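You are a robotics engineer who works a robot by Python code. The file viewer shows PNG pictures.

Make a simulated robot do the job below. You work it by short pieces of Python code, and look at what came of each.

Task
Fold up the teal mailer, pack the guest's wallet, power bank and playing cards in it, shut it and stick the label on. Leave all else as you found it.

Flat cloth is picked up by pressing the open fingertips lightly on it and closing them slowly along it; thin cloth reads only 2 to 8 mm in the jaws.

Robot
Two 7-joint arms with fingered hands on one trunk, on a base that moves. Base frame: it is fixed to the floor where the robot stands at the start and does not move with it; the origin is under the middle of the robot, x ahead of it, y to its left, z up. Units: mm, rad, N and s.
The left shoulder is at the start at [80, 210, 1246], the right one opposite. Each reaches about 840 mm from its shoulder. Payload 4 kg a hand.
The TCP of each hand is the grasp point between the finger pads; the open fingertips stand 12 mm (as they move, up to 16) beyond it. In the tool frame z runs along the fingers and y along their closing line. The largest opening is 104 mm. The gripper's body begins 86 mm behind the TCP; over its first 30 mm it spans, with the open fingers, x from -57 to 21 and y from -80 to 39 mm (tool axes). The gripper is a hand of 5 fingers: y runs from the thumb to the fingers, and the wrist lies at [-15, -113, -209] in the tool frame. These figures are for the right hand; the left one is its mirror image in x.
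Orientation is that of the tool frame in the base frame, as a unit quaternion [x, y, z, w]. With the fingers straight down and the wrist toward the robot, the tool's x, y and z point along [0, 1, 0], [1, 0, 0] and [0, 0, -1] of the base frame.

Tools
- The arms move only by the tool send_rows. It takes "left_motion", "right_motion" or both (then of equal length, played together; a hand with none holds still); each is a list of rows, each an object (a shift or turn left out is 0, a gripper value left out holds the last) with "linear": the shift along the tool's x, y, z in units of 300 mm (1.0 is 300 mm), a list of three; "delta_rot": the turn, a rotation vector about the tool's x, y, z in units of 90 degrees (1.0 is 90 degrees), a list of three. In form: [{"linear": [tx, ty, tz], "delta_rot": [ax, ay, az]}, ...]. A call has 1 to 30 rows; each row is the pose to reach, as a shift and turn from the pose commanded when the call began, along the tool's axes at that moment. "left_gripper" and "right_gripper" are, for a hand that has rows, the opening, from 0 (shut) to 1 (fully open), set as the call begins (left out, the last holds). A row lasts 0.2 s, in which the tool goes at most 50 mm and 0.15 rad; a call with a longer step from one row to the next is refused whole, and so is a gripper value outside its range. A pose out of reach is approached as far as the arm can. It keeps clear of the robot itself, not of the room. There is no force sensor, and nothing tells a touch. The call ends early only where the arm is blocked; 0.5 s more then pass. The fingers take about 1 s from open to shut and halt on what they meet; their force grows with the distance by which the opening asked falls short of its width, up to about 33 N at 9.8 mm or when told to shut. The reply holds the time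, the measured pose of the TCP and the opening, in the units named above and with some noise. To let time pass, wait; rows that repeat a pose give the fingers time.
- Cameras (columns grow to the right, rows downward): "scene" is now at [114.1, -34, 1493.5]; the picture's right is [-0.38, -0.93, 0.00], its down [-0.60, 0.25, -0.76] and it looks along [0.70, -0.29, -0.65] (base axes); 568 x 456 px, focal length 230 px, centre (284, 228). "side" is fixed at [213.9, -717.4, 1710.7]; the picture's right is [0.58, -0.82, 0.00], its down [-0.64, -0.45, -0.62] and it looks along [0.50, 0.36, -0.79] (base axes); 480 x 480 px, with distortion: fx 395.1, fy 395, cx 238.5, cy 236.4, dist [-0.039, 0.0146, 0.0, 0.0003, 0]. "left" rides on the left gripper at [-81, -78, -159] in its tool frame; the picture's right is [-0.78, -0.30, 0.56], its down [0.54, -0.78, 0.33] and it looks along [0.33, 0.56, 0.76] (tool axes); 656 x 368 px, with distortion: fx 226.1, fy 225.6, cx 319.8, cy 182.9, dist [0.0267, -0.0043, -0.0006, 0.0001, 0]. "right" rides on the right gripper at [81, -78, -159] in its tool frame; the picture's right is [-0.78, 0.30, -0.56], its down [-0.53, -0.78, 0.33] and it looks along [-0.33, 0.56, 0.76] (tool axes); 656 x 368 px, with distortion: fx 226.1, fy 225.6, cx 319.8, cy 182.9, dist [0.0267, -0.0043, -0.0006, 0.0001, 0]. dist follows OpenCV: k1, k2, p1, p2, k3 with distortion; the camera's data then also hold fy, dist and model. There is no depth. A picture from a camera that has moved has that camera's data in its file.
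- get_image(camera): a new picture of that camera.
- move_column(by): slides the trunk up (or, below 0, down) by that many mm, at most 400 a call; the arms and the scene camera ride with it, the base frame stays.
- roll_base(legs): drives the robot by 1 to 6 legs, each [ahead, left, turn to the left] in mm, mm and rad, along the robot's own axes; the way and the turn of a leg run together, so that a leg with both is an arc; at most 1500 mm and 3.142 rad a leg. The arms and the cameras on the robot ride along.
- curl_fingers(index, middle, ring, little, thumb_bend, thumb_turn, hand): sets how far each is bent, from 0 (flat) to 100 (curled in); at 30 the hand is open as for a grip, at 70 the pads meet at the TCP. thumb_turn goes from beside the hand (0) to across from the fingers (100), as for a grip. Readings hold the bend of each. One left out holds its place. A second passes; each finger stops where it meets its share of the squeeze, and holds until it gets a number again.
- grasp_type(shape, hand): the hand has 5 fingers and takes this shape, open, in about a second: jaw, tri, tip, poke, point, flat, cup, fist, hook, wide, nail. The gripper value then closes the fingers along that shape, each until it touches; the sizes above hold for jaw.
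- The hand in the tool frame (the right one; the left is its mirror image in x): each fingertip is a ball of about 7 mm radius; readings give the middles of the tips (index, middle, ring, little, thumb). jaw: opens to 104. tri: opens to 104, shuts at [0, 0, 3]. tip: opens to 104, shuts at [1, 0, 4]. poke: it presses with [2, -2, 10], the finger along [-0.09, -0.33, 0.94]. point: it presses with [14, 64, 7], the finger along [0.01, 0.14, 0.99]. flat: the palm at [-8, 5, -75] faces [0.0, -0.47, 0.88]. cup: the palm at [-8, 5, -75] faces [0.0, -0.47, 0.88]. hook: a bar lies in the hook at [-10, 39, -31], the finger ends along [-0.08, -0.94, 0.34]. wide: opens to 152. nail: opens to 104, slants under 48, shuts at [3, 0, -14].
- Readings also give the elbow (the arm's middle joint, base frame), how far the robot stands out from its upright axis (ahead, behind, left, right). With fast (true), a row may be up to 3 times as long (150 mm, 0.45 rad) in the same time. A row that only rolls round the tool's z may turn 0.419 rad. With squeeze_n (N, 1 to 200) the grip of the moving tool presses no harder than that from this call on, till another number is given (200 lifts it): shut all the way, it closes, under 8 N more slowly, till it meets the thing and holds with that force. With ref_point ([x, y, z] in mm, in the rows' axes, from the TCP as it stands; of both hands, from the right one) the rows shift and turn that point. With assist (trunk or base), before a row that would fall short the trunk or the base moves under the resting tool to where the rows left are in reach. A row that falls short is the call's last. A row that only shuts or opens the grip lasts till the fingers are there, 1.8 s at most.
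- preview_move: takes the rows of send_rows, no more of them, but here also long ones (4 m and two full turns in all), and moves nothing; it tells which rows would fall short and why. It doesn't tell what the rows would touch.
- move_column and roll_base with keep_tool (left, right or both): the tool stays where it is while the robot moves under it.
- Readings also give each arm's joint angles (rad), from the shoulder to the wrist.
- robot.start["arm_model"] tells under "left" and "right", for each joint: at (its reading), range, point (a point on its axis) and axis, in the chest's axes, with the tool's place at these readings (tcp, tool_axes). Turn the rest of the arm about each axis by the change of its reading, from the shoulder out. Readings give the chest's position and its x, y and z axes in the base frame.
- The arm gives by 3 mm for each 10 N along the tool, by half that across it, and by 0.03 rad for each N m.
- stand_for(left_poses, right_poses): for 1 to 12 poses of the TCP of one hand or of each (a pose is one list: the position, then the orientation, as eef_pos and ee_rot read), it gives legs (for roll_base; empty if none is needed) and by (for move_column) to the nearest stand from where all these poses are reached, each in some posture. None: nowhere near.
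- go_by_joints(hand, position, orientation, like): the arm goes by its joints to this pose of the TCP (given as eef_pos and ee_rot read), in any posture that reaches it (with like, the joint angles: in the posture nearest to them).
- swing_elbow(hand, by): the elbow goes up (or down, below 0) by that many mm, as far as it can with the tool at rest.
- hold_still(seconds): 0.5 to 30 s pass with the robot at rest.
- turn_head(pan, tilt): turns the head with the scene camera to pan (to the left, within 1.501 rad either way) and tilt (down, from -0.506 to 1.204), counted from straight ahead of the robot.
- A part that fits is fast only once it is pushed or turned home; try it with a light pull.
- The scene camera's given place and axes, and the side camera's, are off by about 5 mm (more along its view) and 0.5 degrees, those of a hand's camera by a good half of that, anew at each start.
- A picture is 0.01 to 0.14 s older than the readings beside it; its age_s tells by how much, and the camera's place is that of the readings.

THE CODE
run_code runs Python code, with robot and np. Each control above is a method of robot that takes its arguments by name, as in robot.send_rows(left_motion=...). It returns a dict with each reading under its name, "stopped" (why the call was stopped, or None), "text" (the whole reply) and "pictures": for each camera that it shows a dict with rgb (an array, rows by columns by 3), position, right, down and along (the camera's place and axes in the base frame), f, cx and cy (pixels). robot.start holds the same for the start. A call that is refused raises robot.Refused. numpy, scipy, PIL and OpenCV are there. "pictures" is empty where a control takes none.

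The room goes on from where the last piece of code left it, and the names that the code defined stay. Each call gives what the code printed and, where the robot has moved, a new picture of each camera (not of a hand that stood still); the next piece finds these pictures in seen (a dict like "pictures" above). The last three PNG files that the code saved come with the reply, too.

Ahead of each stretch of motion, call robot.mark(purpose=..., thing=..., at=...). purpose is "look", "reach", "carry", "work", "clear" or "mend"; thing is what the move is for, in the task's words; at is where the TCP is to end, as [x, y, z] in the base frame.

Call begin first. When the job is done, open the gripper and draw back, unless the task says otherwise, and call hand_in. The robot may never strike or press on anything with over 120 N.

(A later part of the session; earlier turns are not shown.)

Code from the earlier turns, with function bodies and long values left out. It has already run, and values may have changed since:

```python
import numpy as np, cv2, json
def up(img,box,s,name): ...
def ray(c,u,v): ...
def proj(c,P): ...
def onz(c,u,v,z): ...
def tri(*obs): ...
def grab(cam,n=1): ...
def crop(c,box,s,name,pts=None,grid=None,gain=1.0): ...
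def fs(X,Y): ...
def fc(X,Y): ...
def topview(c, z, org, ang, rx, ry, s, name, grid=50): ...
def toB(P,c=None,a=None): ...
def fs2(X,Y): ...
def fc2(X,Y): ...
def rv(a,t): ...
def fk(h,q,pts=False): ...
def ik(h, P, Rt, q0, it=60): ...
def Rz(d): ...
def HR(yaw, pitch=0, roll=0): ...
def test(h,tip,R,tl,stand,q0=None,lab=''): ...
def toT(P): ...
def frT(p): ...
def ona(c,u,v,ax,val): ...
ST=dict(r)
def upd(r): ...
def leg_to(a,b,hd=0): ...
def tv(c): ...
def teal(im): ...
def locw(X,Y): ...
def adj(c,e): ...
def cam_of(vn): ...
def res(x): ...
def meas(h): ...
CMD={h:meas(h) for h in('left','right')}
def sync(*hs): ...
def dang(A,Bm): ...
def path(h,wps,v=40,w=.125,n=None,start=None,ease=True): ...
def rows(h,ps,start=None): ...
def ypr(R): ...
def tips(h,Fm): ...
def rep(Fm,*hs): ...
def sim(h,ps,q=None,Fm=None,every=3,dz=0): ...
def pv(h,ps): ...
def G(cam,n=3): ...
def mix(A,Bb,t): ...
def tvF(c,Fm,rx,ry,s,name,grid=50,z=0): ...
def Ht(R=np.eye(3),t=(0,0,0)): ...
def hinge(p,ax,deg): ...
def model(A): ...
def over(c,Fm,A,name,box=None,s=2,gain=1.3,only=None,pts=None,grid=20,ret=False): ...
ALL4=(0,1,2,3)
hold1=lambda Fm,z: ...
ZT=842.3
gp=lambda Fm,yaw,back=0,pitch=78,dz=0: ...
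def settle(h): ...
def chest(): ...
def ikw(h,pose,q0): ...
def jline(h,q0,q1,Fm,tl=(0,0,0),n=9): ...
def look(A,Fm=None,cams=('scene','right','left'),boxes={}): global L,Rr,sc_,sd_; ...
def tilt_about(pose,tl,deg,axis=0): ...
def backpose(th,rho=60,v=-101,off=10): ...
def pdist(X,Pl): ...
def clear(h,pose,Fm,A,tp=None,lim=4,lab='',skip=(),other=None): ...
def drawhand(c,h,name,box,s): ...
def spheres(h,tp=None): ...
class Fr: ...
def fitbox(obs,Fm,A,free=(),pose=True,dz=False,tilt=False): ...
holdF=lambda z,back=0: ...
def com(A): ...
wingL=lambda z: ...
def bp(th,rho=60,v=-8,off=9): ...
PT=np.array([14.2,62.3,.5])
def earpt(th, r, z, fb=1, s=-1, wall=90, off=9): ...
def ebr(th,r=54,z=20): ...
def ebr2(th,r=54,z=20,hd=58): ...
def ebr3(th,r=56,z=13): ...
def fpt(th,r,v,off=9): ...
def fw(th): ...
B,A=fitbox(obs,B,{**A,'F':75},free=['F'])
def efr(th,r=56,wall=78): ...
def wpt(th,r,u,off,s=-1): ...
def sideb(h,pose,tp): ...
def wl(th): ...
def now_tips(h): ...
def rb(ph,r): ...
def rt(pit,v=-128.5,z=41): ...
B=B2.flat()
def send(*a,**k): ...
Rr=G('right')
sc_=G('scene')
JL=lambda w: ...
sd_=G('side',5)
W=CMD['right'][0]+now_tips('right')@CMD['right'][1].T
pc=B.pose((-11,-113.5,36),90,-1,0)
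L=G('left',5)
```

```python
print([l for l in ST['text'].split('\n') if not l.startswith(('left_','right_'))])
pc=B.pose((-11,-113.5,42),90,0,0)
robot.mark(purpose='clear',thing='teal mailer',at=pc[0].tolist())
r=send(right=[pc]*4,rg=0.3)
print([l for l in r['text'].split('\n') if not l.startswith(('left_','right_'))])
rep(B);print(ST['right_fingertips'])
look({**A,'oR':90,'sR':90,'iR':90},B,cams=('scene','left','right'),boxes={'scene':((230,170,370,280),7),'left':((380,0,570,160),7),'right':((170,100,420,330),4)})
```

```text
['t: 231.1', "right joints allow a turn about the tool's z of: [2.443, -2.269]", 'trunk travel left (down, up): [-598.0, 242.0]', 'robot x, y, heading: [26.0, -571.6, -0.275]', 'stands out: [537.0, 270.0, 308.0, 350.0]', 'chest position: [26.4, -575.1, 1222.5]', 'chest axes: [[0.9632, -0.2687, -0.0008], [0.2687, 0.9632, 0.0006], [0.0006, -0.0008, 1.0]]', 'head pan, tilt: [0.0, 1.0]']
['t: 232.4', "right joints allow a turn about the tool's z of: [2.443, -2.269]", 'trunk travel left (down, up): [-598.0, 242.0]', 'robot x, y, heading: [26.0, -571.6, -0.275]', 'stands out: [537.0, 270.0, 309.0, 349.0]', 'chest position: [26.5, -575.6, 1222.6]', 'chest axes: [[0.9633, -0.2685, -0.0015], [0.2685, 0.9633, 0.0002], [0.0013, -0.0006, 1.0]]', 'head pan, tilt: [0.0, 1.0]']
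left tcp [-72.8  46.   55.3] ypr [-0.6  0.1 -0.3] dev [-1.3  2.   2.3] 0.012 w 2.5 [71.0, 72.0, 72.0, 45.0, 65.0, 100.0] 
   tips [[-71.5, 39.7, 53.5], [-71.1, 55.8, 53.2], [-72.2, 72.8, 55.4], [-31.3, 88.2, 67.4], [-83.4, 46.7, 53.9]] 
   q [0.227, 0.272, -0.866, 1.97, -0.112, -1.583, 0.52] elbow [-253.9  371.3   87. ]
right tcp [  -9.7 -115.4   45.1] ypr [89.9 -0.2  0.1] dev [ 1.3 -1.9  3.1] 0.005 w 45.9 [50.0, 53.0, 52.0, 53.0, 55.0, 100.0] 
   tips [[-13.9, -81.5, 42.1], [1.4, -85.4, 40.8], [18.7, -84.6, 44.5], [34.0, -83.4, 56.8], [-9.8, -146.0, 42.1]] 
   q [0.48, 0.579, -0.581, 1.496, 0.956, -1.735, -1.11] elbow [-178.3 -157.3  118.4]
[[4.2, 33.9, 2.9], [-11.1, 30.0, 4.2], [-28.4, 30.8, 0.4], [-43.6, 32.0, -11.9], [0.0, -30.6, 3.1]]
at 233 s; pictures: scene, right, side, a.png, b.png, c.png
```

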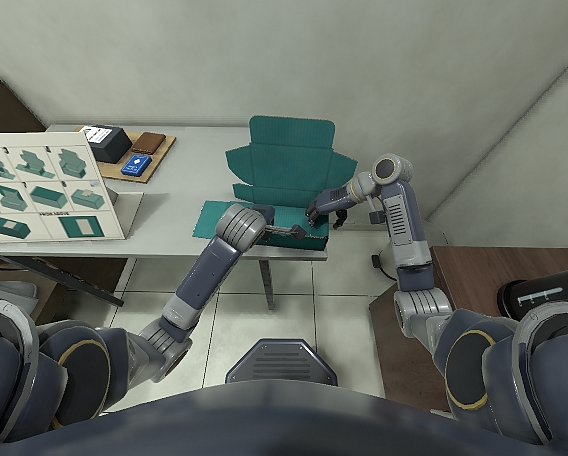

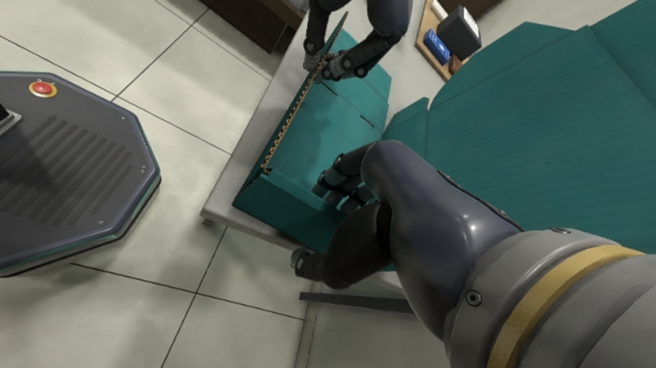

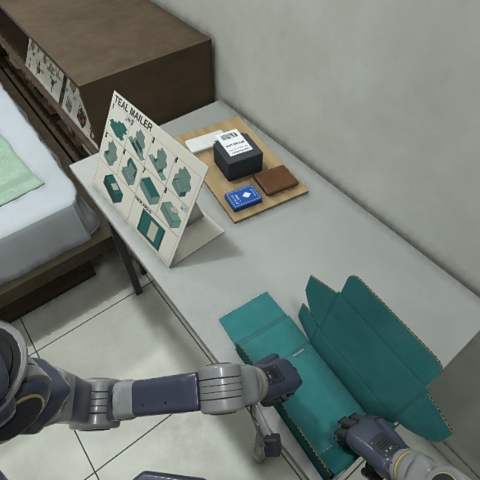

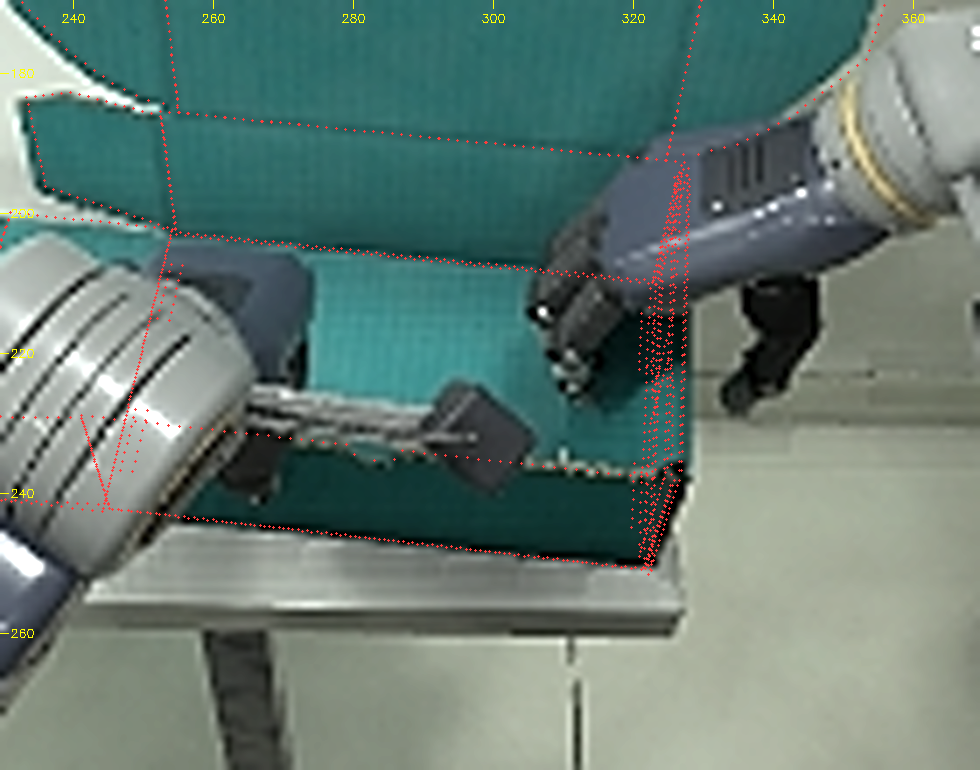

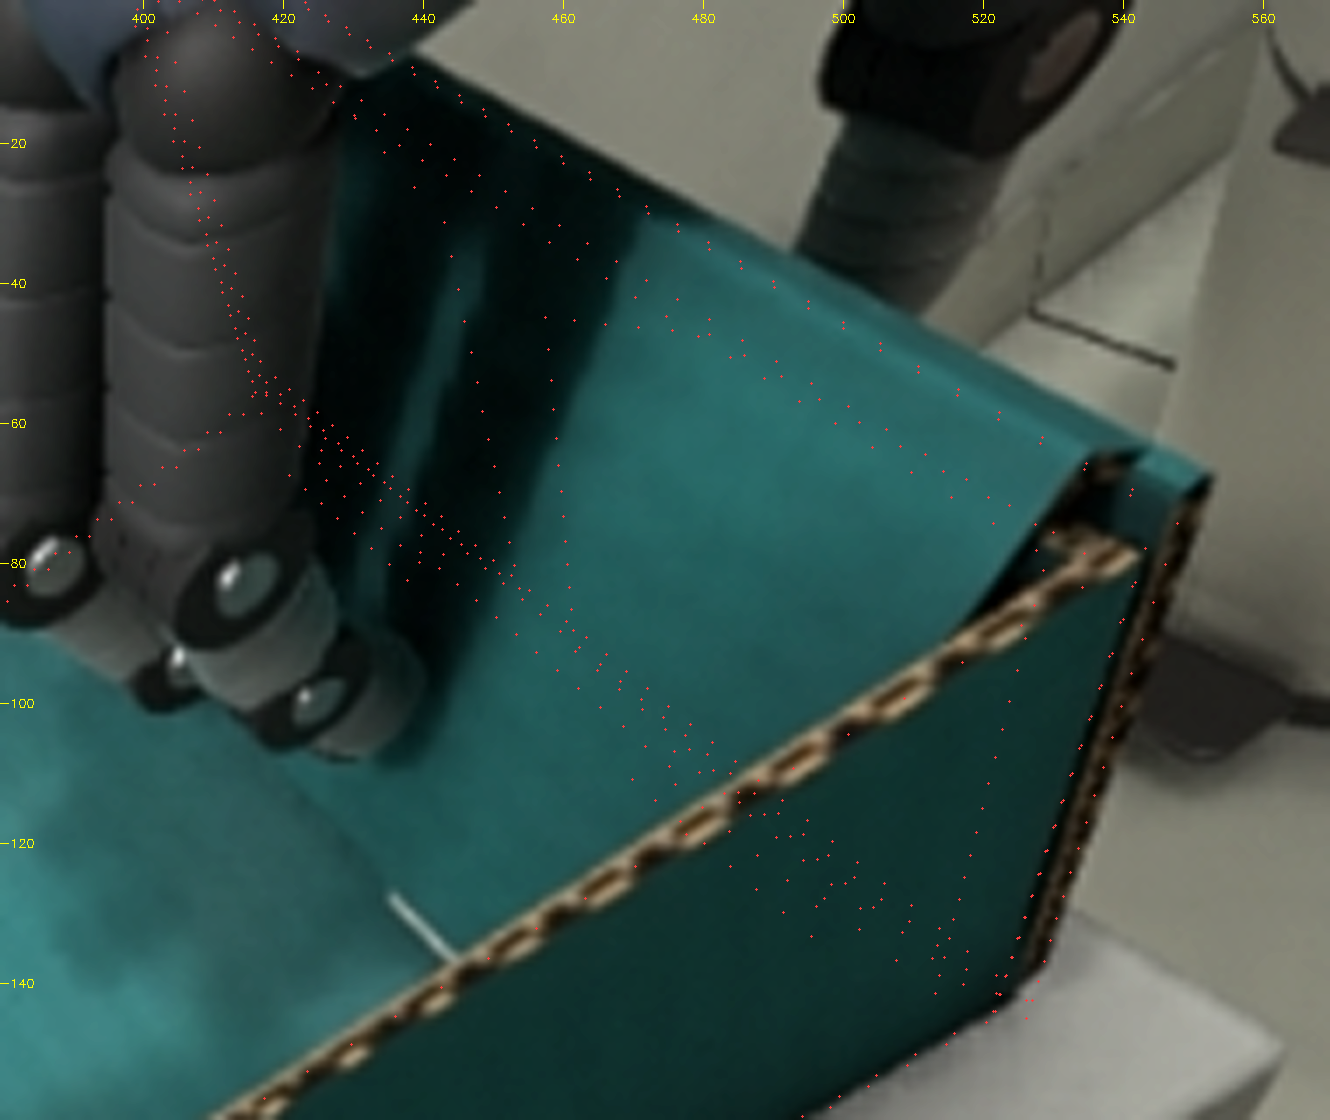

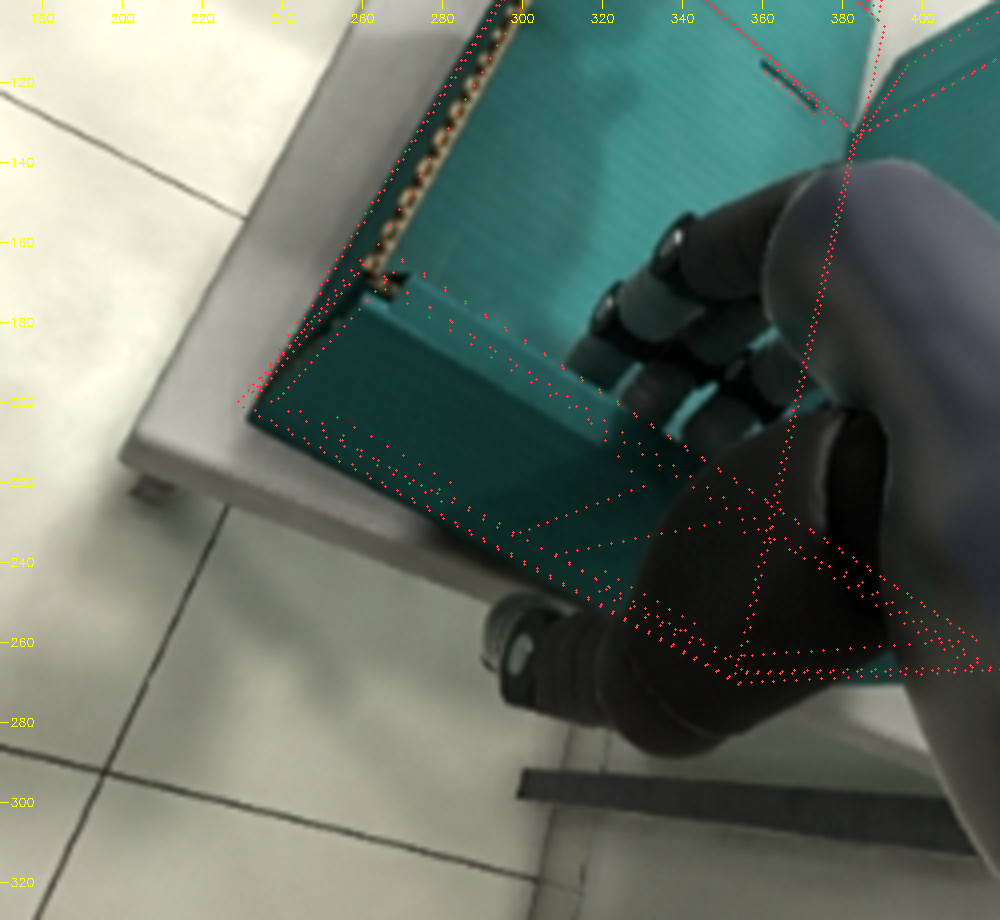

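```python
sync('right')
pc=B.pose((-8,-114.5,42),90,1.5,0)
robot.mark(purpose='work',thing='teal mailer',at=pc[0].tolist())
send(right=path('right',[pc],n=2,ease=False)+[pc]*8,rg=0)
rep(B);print(ST['right_fingertips'])
L=G('left',5)
over(L,B,None,'a.png',box=(380,0,570,160),s=7,gain=2.2,pts=B.w([[-25,-108.5,0],[-57,-108.5,0],[-25,-102,0],[-73,-109.5,80],[-50,-109.5,80],[-78,-119,79]]))
```

```text
left tcp [-72.9  46.   55.3] ypr [-0.5  0.1 -0.3] dev [-1.4  2.   2.3] 0.010 w 2.5 [71.0, 72.0, 72.0, 45.0, 65.0, 100.0] 
   tips [[-71.7, 39.7, 53.5], [-71.2, 56.1, 53.3], [-71.5, 74.2, 55.1], [-31.5, 88.3, 67.4], [-83.4, 45.2, 53.4]] 
   q [0.227, 0.272, -0.866, 1.97, -0.113, -1.583, 0.522] elbow [-253.9  371.3   87. ]
right tcp [  -7.7 -113.9   42.3] ypr [90.   1.8 -0. ] dev [0.3 0.6 0.3] 0.004 w 31.0 [52.0, 51.0, 53.0, 59.0, 66.0, 100.0] 
   tips [[-13.2, -83.4, 39.5], [3.2, -82.8, 39.8], [20.0, -85.6, 43.6], [33.8, -91.3, 54.9], [-7.9, -126.5, 38.7]] 
   q [0.487, 0.567, -0.571, 1.482, 0.977, -1.717, -1.14] elbow [-182.3 -155.9  117.6]
[[5.5, 30.4, 3.7], [-10.9, 31.0, 3.5], [-27.7, 28.3, -0.4], [-41.5, 23.0, -11.9], [0.2, -12.7, 3.2]]
at 236 s; pictures: scene, right, side, a.png
```

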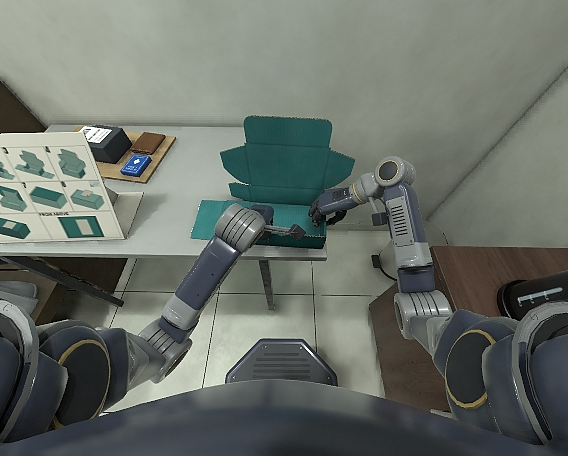

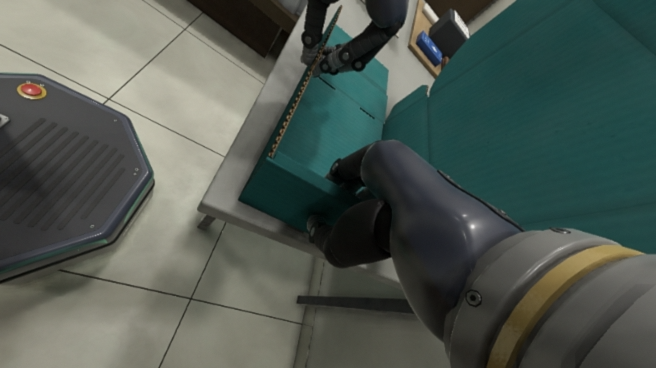

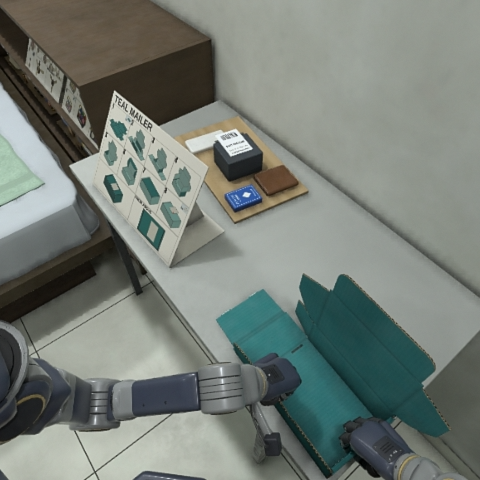

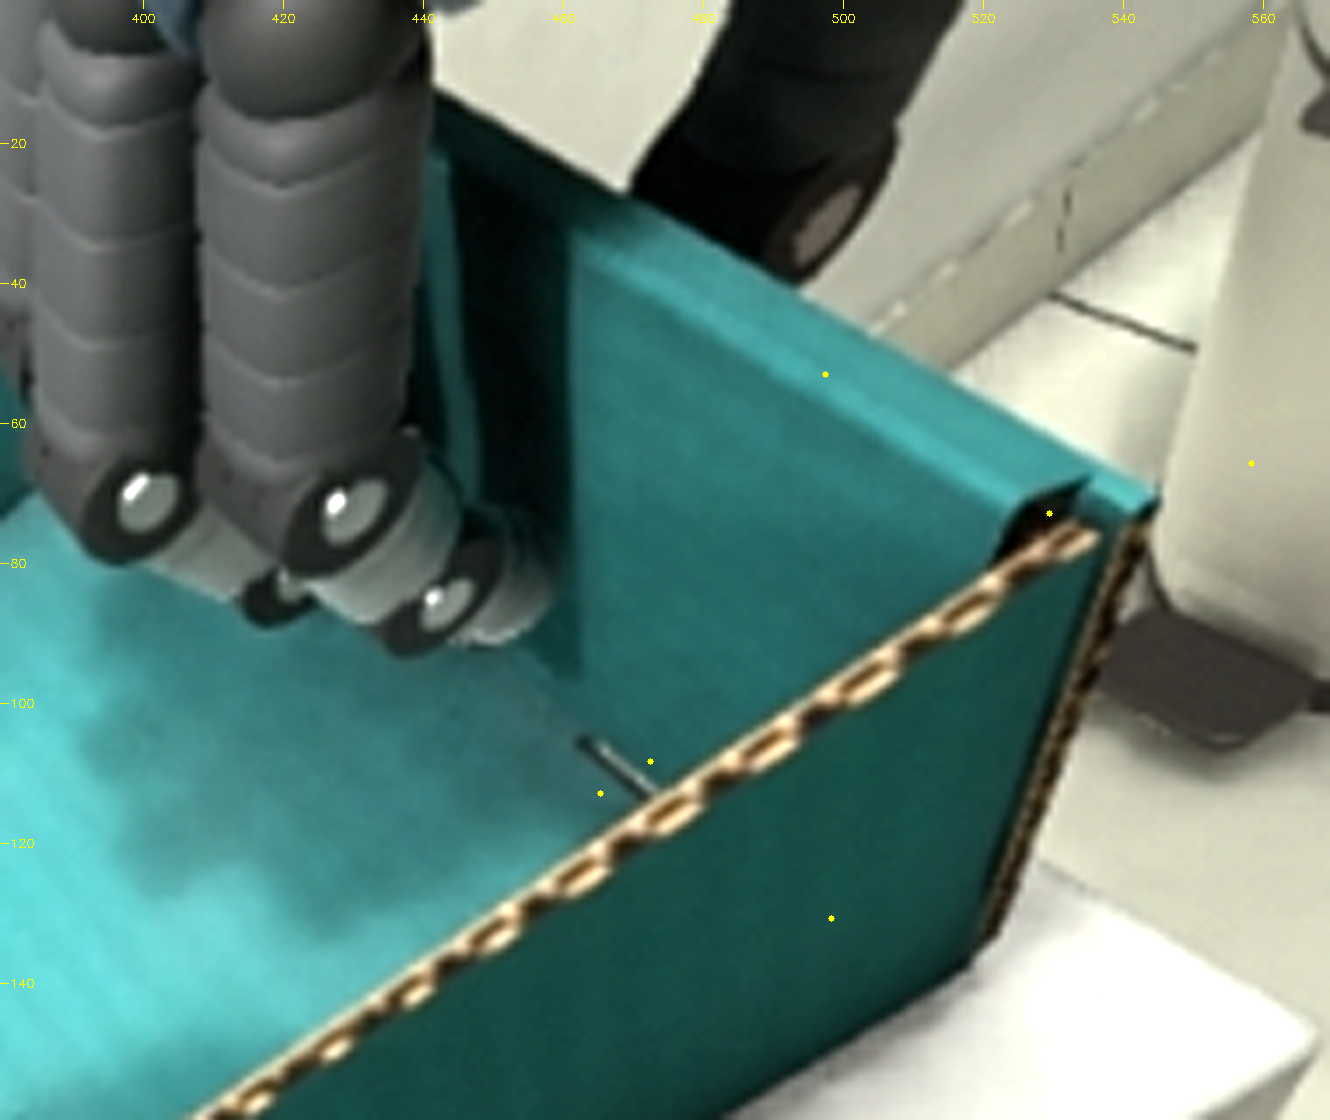

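```python
print(B.l(CMD['right'][0]+now_tips('right')@CMD['right'][1].T))
A.update(oR=90,sR=90,iR=90)
look(A,B,cams=('scene','right','side'),boxes={'right':((170,0,470,330),3)})
```

```text
[[ -15.3  -96.6   40.7]
 [   2.3  -94.7   41.7]
 [  18.6  -92.3   43.7]
 [  33.2  -88.4   55.7]
 [  -8.1 -114.1   44.7]]
at 236 s; pictures: scene, side, a.png, b.png, c.png
```

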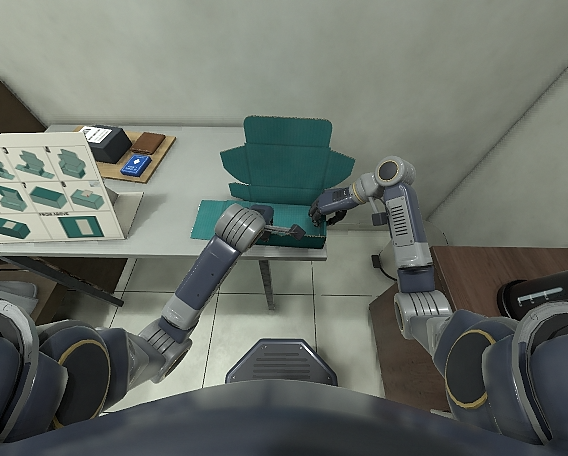

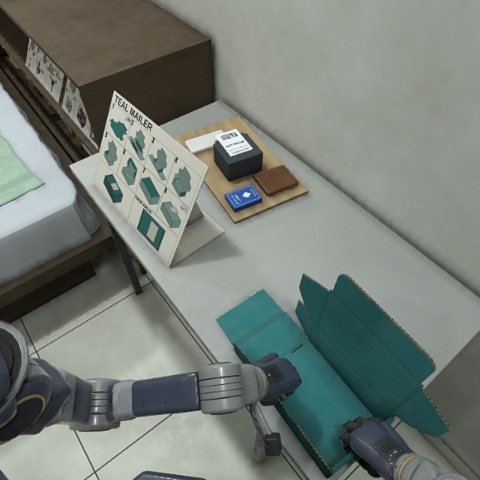

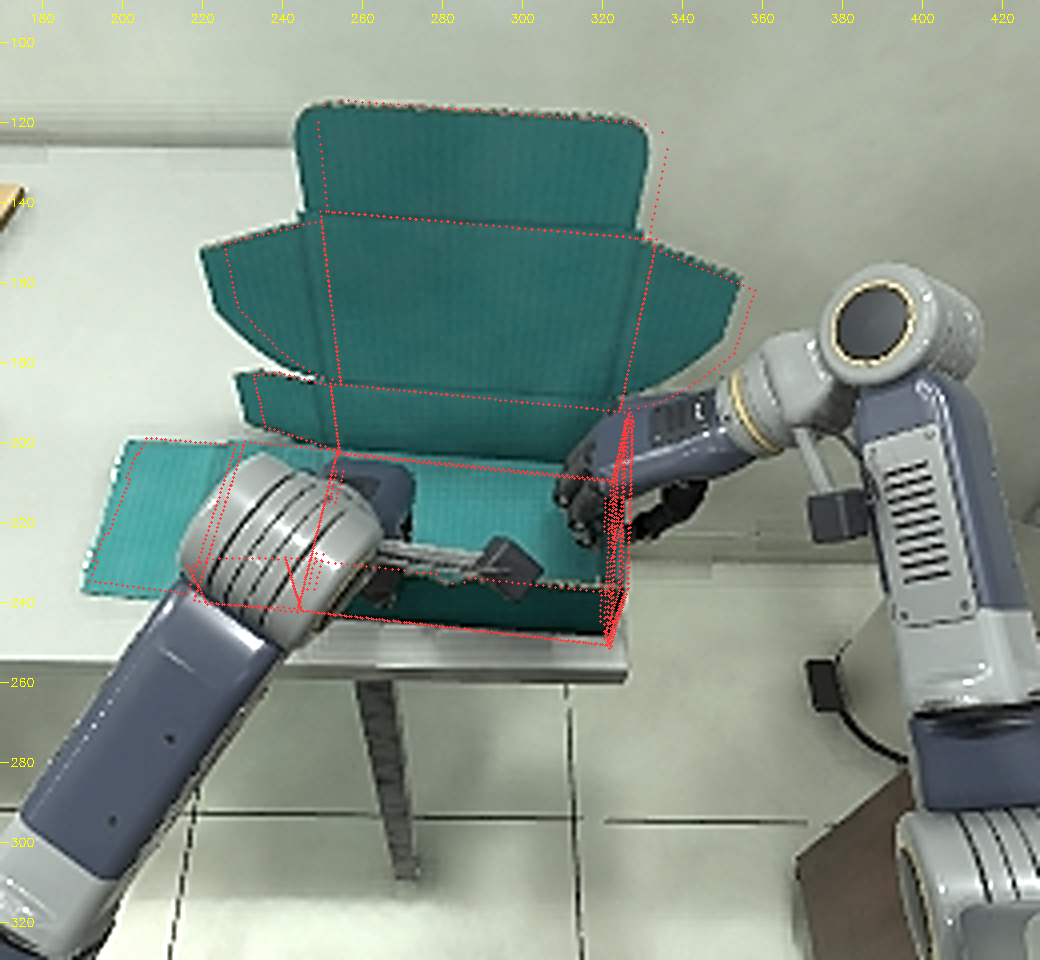

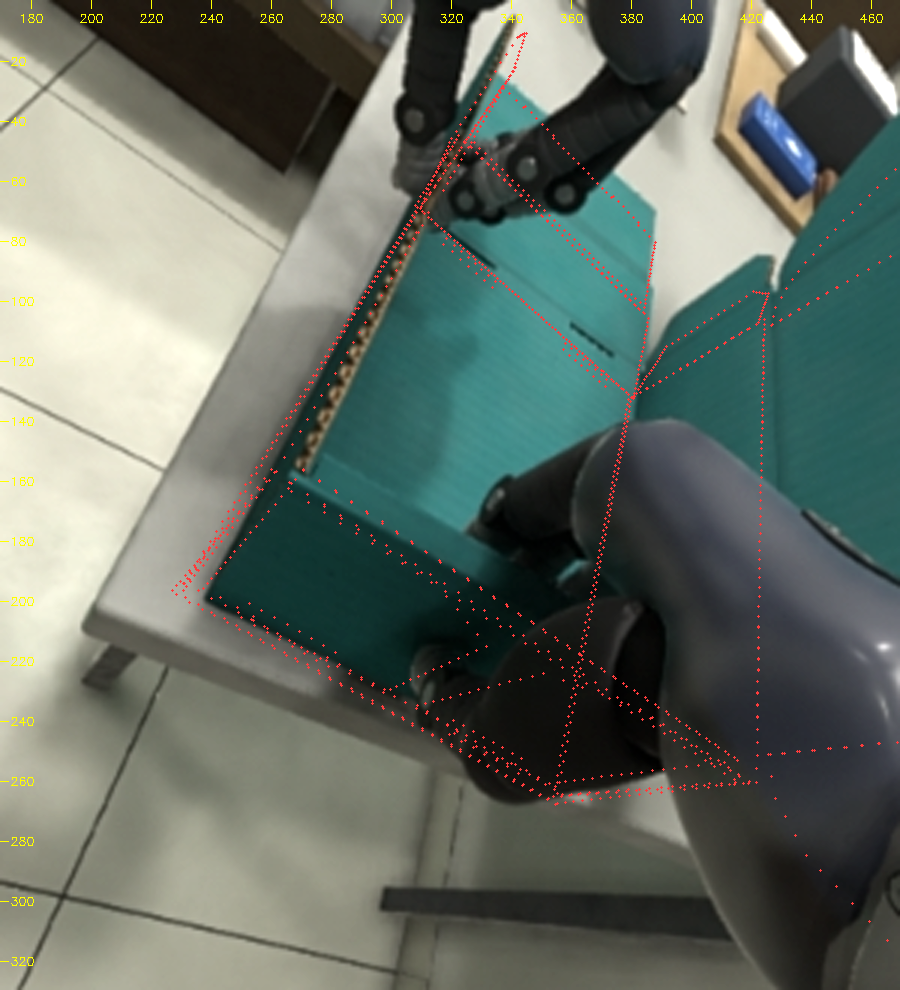

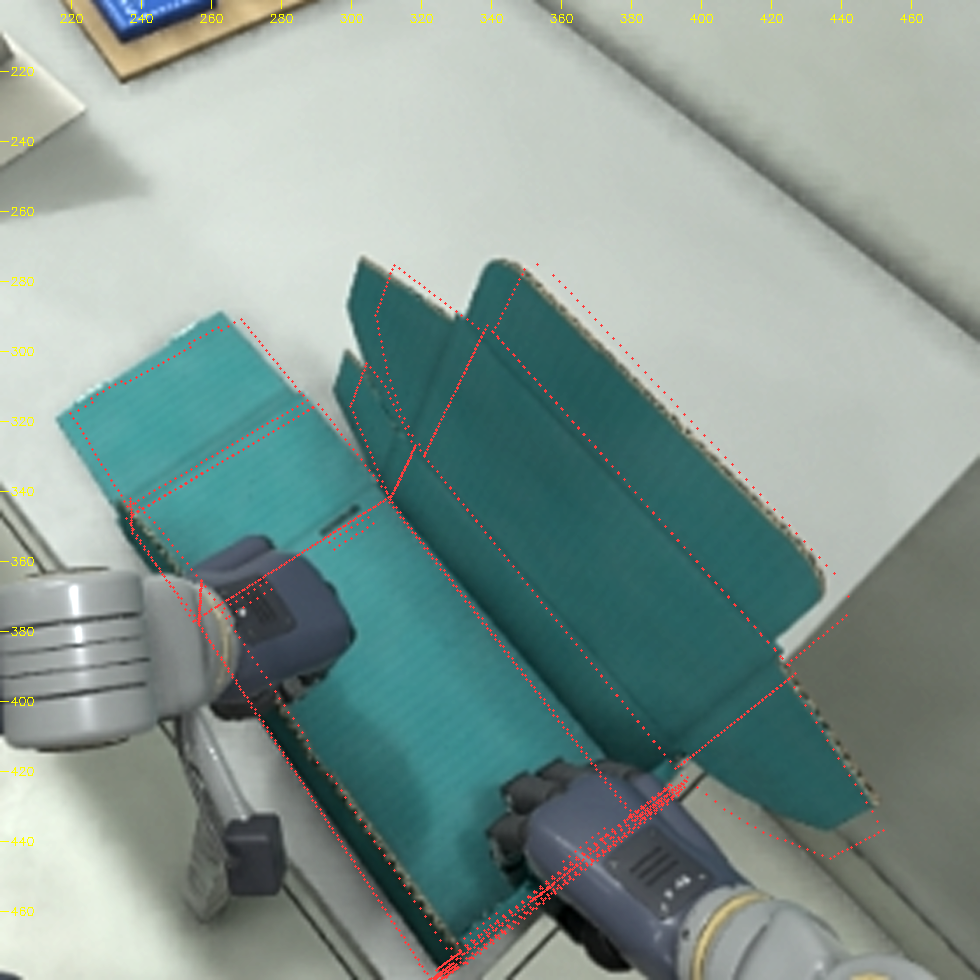

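```python
obs=[(sd_,(216,319),'iL',1),(sd_,(263,288.5),'iL',10),(sd_,(297,348),'slotL1',ALL4),(sd_,(303,273),'fL',5),(sd_,(450,429),'fR',5),(sc_,(220,152),'fL',5),(sc_,(355,160),'fR',5),(sc_,(190,237.5),'iL',1),(sc_,(201.5,199.5),'iL',10),(sc_,(321,248.3),'base',0),(Rr,(238,199),'base',0),(Rr,(367,113),'slotL1',ALL4),(Rr,(327,82.5),'slotL-1',ALL4),(Rr,(270,156),'F',1)]
B2,A2=fitbox(obs,B,A,free=['B','F'],tilt=True)
over(Rr,B2,A2,'a.png',box=(170,0,470,330),s=3)
print(B2.l(CMD['right'][0]+now_tips('right')@CMD['right'][1].T))
```

```text
Fr(108.2,127.6,-3.7,z5.5,rx0.1,ry-2.5) {'B': 86.4, 'F': 88.5} res [-1.0, -0.3, -0.3, -0.2, -0.1, 0.4, 0.2, -0.0, -0.6, 0.5, -0.5, -0.7, 0.3, -1.0, -0.5, -0.1, -0.0, 0.3, 0.6, 0.1, 0.3, -0.2, 0.2, 1.2, -0.3, 0.1, -0.1, 0.1]
[[ -20.4 -101.9   36.2]
 [  -2.6 -100.8   36.4]
 [  13.8  -99.2   37.7]
 [  29.1  -96.    49.1]
 [ -13.8 -119.8   39.9]]
at 236 s; pictures: scene, side, a.png
```

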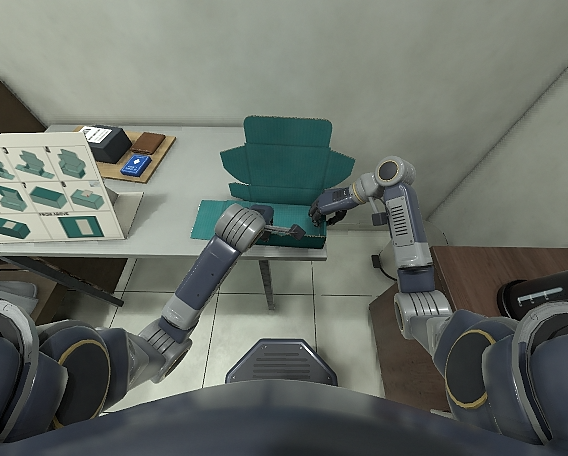

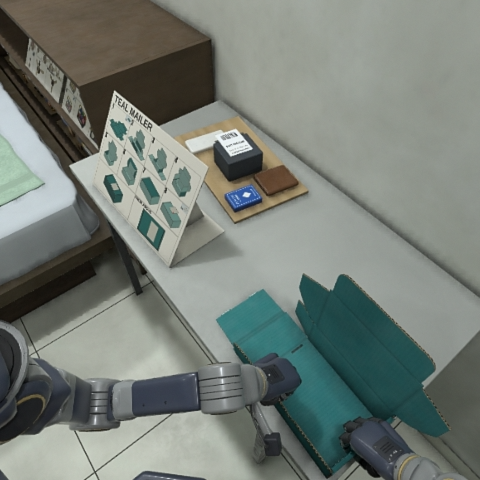

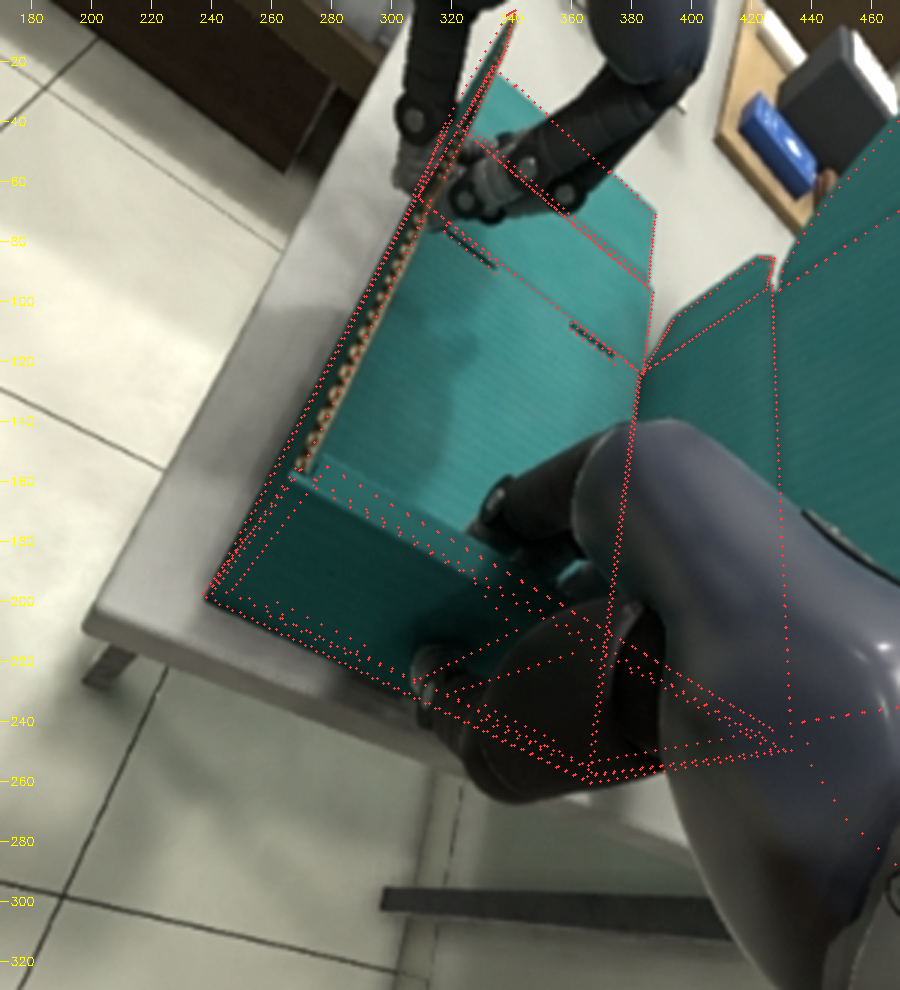

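```python
B=B2.flat();A.update(B=86.4,F=88.5)
PTL=PT*[-1,1,1];PTSL=np.array([[14.5,62.5,0.1],[-9.5,-7.9,-57.1],[-25.3,-10,-62.3],[-37.7,-10,-66.9],[17.6,30.9,-27.1]])*[-1,1,1]
rp=(CMD['right'][0]-[0,0,7.5],CMD['right'][1])
lu=(CMD['left'][0]+[0,0,50],CMD['left'][1])
ph=B.pose((-50,-110,108),-45,15,0,tl=PTL)
mid=B.pose((-45,-45,125),-25,8,0,tl=PTL)
ps=path('left',[lu,mid,ph],v=30)
for i,p in enumerate(ps): clear('left',p,B,A,tp=JL(30) if i<5 else PTSL,lim=5,lab=str(i),other=(rp,now_tips('right') if i==0 else JL(9)*[-1,1,1]))
clear('left',B.pose((-50,-110,84),-45,15,0,tl=PTL),B,A,tp=PTSL,lim=9,other=(rp,JL(9)*[-1,1,1]))
sim('left',ps,every=3)
```

```text
0 {}
1 {}
2 {}
3 {}
4 {}
5 {}
6 {'idxD:other palm': 16}
7 {'idxD:other palm': 7}
8 {'idxD:other palm': 9}
 {'idxD:eFR': 2, 'idxD:oR': 0, 'idxD:sR': -2, 'idxD:iR': -3, 'idxD:other palm': 13}
0 err 0 0.00 [0.19, 0.35, -0.85, 1.98, -0.08, -1.66, 0.55] el [-228.  374.   94.] wr [-72. 201. 283.]
3 err 0 0.00 [0.2, 0.38, -0.86, 2.1, 0.04, -1.66, 0.41] el [-219.  377.   97.] wr [-94. 210. 314.]
6 err 0 0.00 [0.27, 0.3, -0.92, 2.07, 0.21, -1.4, 0.11] el [-243.  378.   90.] wr [-93. 212. 292.]
8 err 0 0.00 [0.3, 0.28, -0.94, 1.98, 0.35, -1.23, -0.09] el [-249.  379.   89.] wr [-75. 209. 265.]
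at 236 s; pictures: scene, side
```

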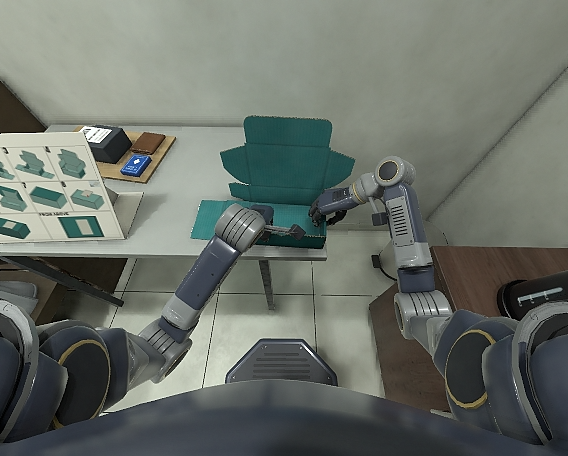

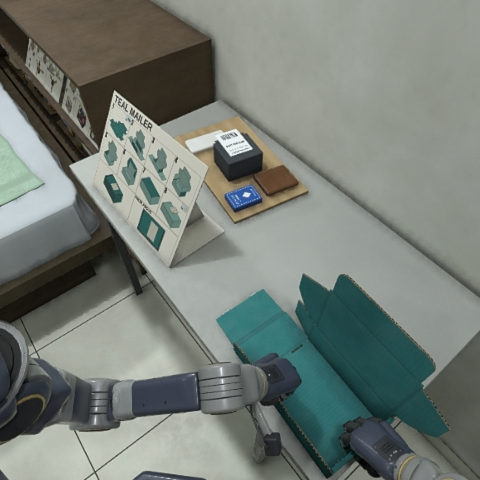

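```python
ph=B.pose((-55,-110,100),-45,15,0,tl=PTL)
mid=B.pose((-50,-55,118),-28,9,0,tl=PTL)
lu=(CMD['left'][0]+[0,0,50],CMD['left'][1])
robot.mark(purpose='clear',thing='teal mailer',at=lu[0].tolist())
lp=[CMD['left']]*2+path('left',[lu],n=3,ease=False)
send(left=lp,right=path('right',[rp],n=3,ease=False),lg=0.25)
robot.mark(purpose='reach',thing='teal mailer',at=ph[0].tolist())
upd(robot.grasp_type(shape='point',hand='left'))
send(left=path('left',[mid,ph],v=28))
rep(B);print(ST['left_fingertips'])
look(A,B,cams=('scene','left','right'),boxes={'scene':((170,170,370,280),6),'left':((200,40,520,330),4),'right':((170,60,470,330),4)})
```

```text
left tcp [-89.8 -55.3  82.8] ypr [-45.2  14.9  -0. ] dev [-2.2  2.  -1.6] 0.003 w 95.8 [29.0, 100.0, 100.0, 100.0, 99.0, 88.0] 
   tips [[-56.9, -107.9, 98.3], [-98.1, -32.8, 136.5], [-88.8, -19.1, 140.8], [-83.2, -10.1, 144.2], [-85.1, -83.8, 116.4]] 
   q [0.335, 0.22, -0.958, 1.993, 0.33, -1.211, -0.129] elbow [-269.2  374.5   86.5]
right tcp [ -16.7 -119.5   37.9] ypr [87.6  1.8 -0. ] dev [-1.3  0.6  3.4] 0.008 w 16.5 [63.0, 62.0, 62.0, 63.0, 75.0, 100.0] 
   tips [[-22.1, -100.5, 35.5], [-4.4, -101.7, 37.0], [12.4, -101.8, 40.5], [27.4, -103.1, 50.4], [-17.8, -119.7, 37.7]] 
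   q [0.487, 0.56, -0.572, 1.47, 0.976, -1.709, -1.155] elbow [-183.8 -155.   114.6]
[[-13.8, 62.5, 0.6], [9.9, -7.2, -57.5], [26.2, -9.1, -62.5], [36.5, -10.6, -66.4], [-16.8, 31.4, -26.4]]
at 241 s; pictures: scene, right, left, side, a.png, b.png, c.png
```

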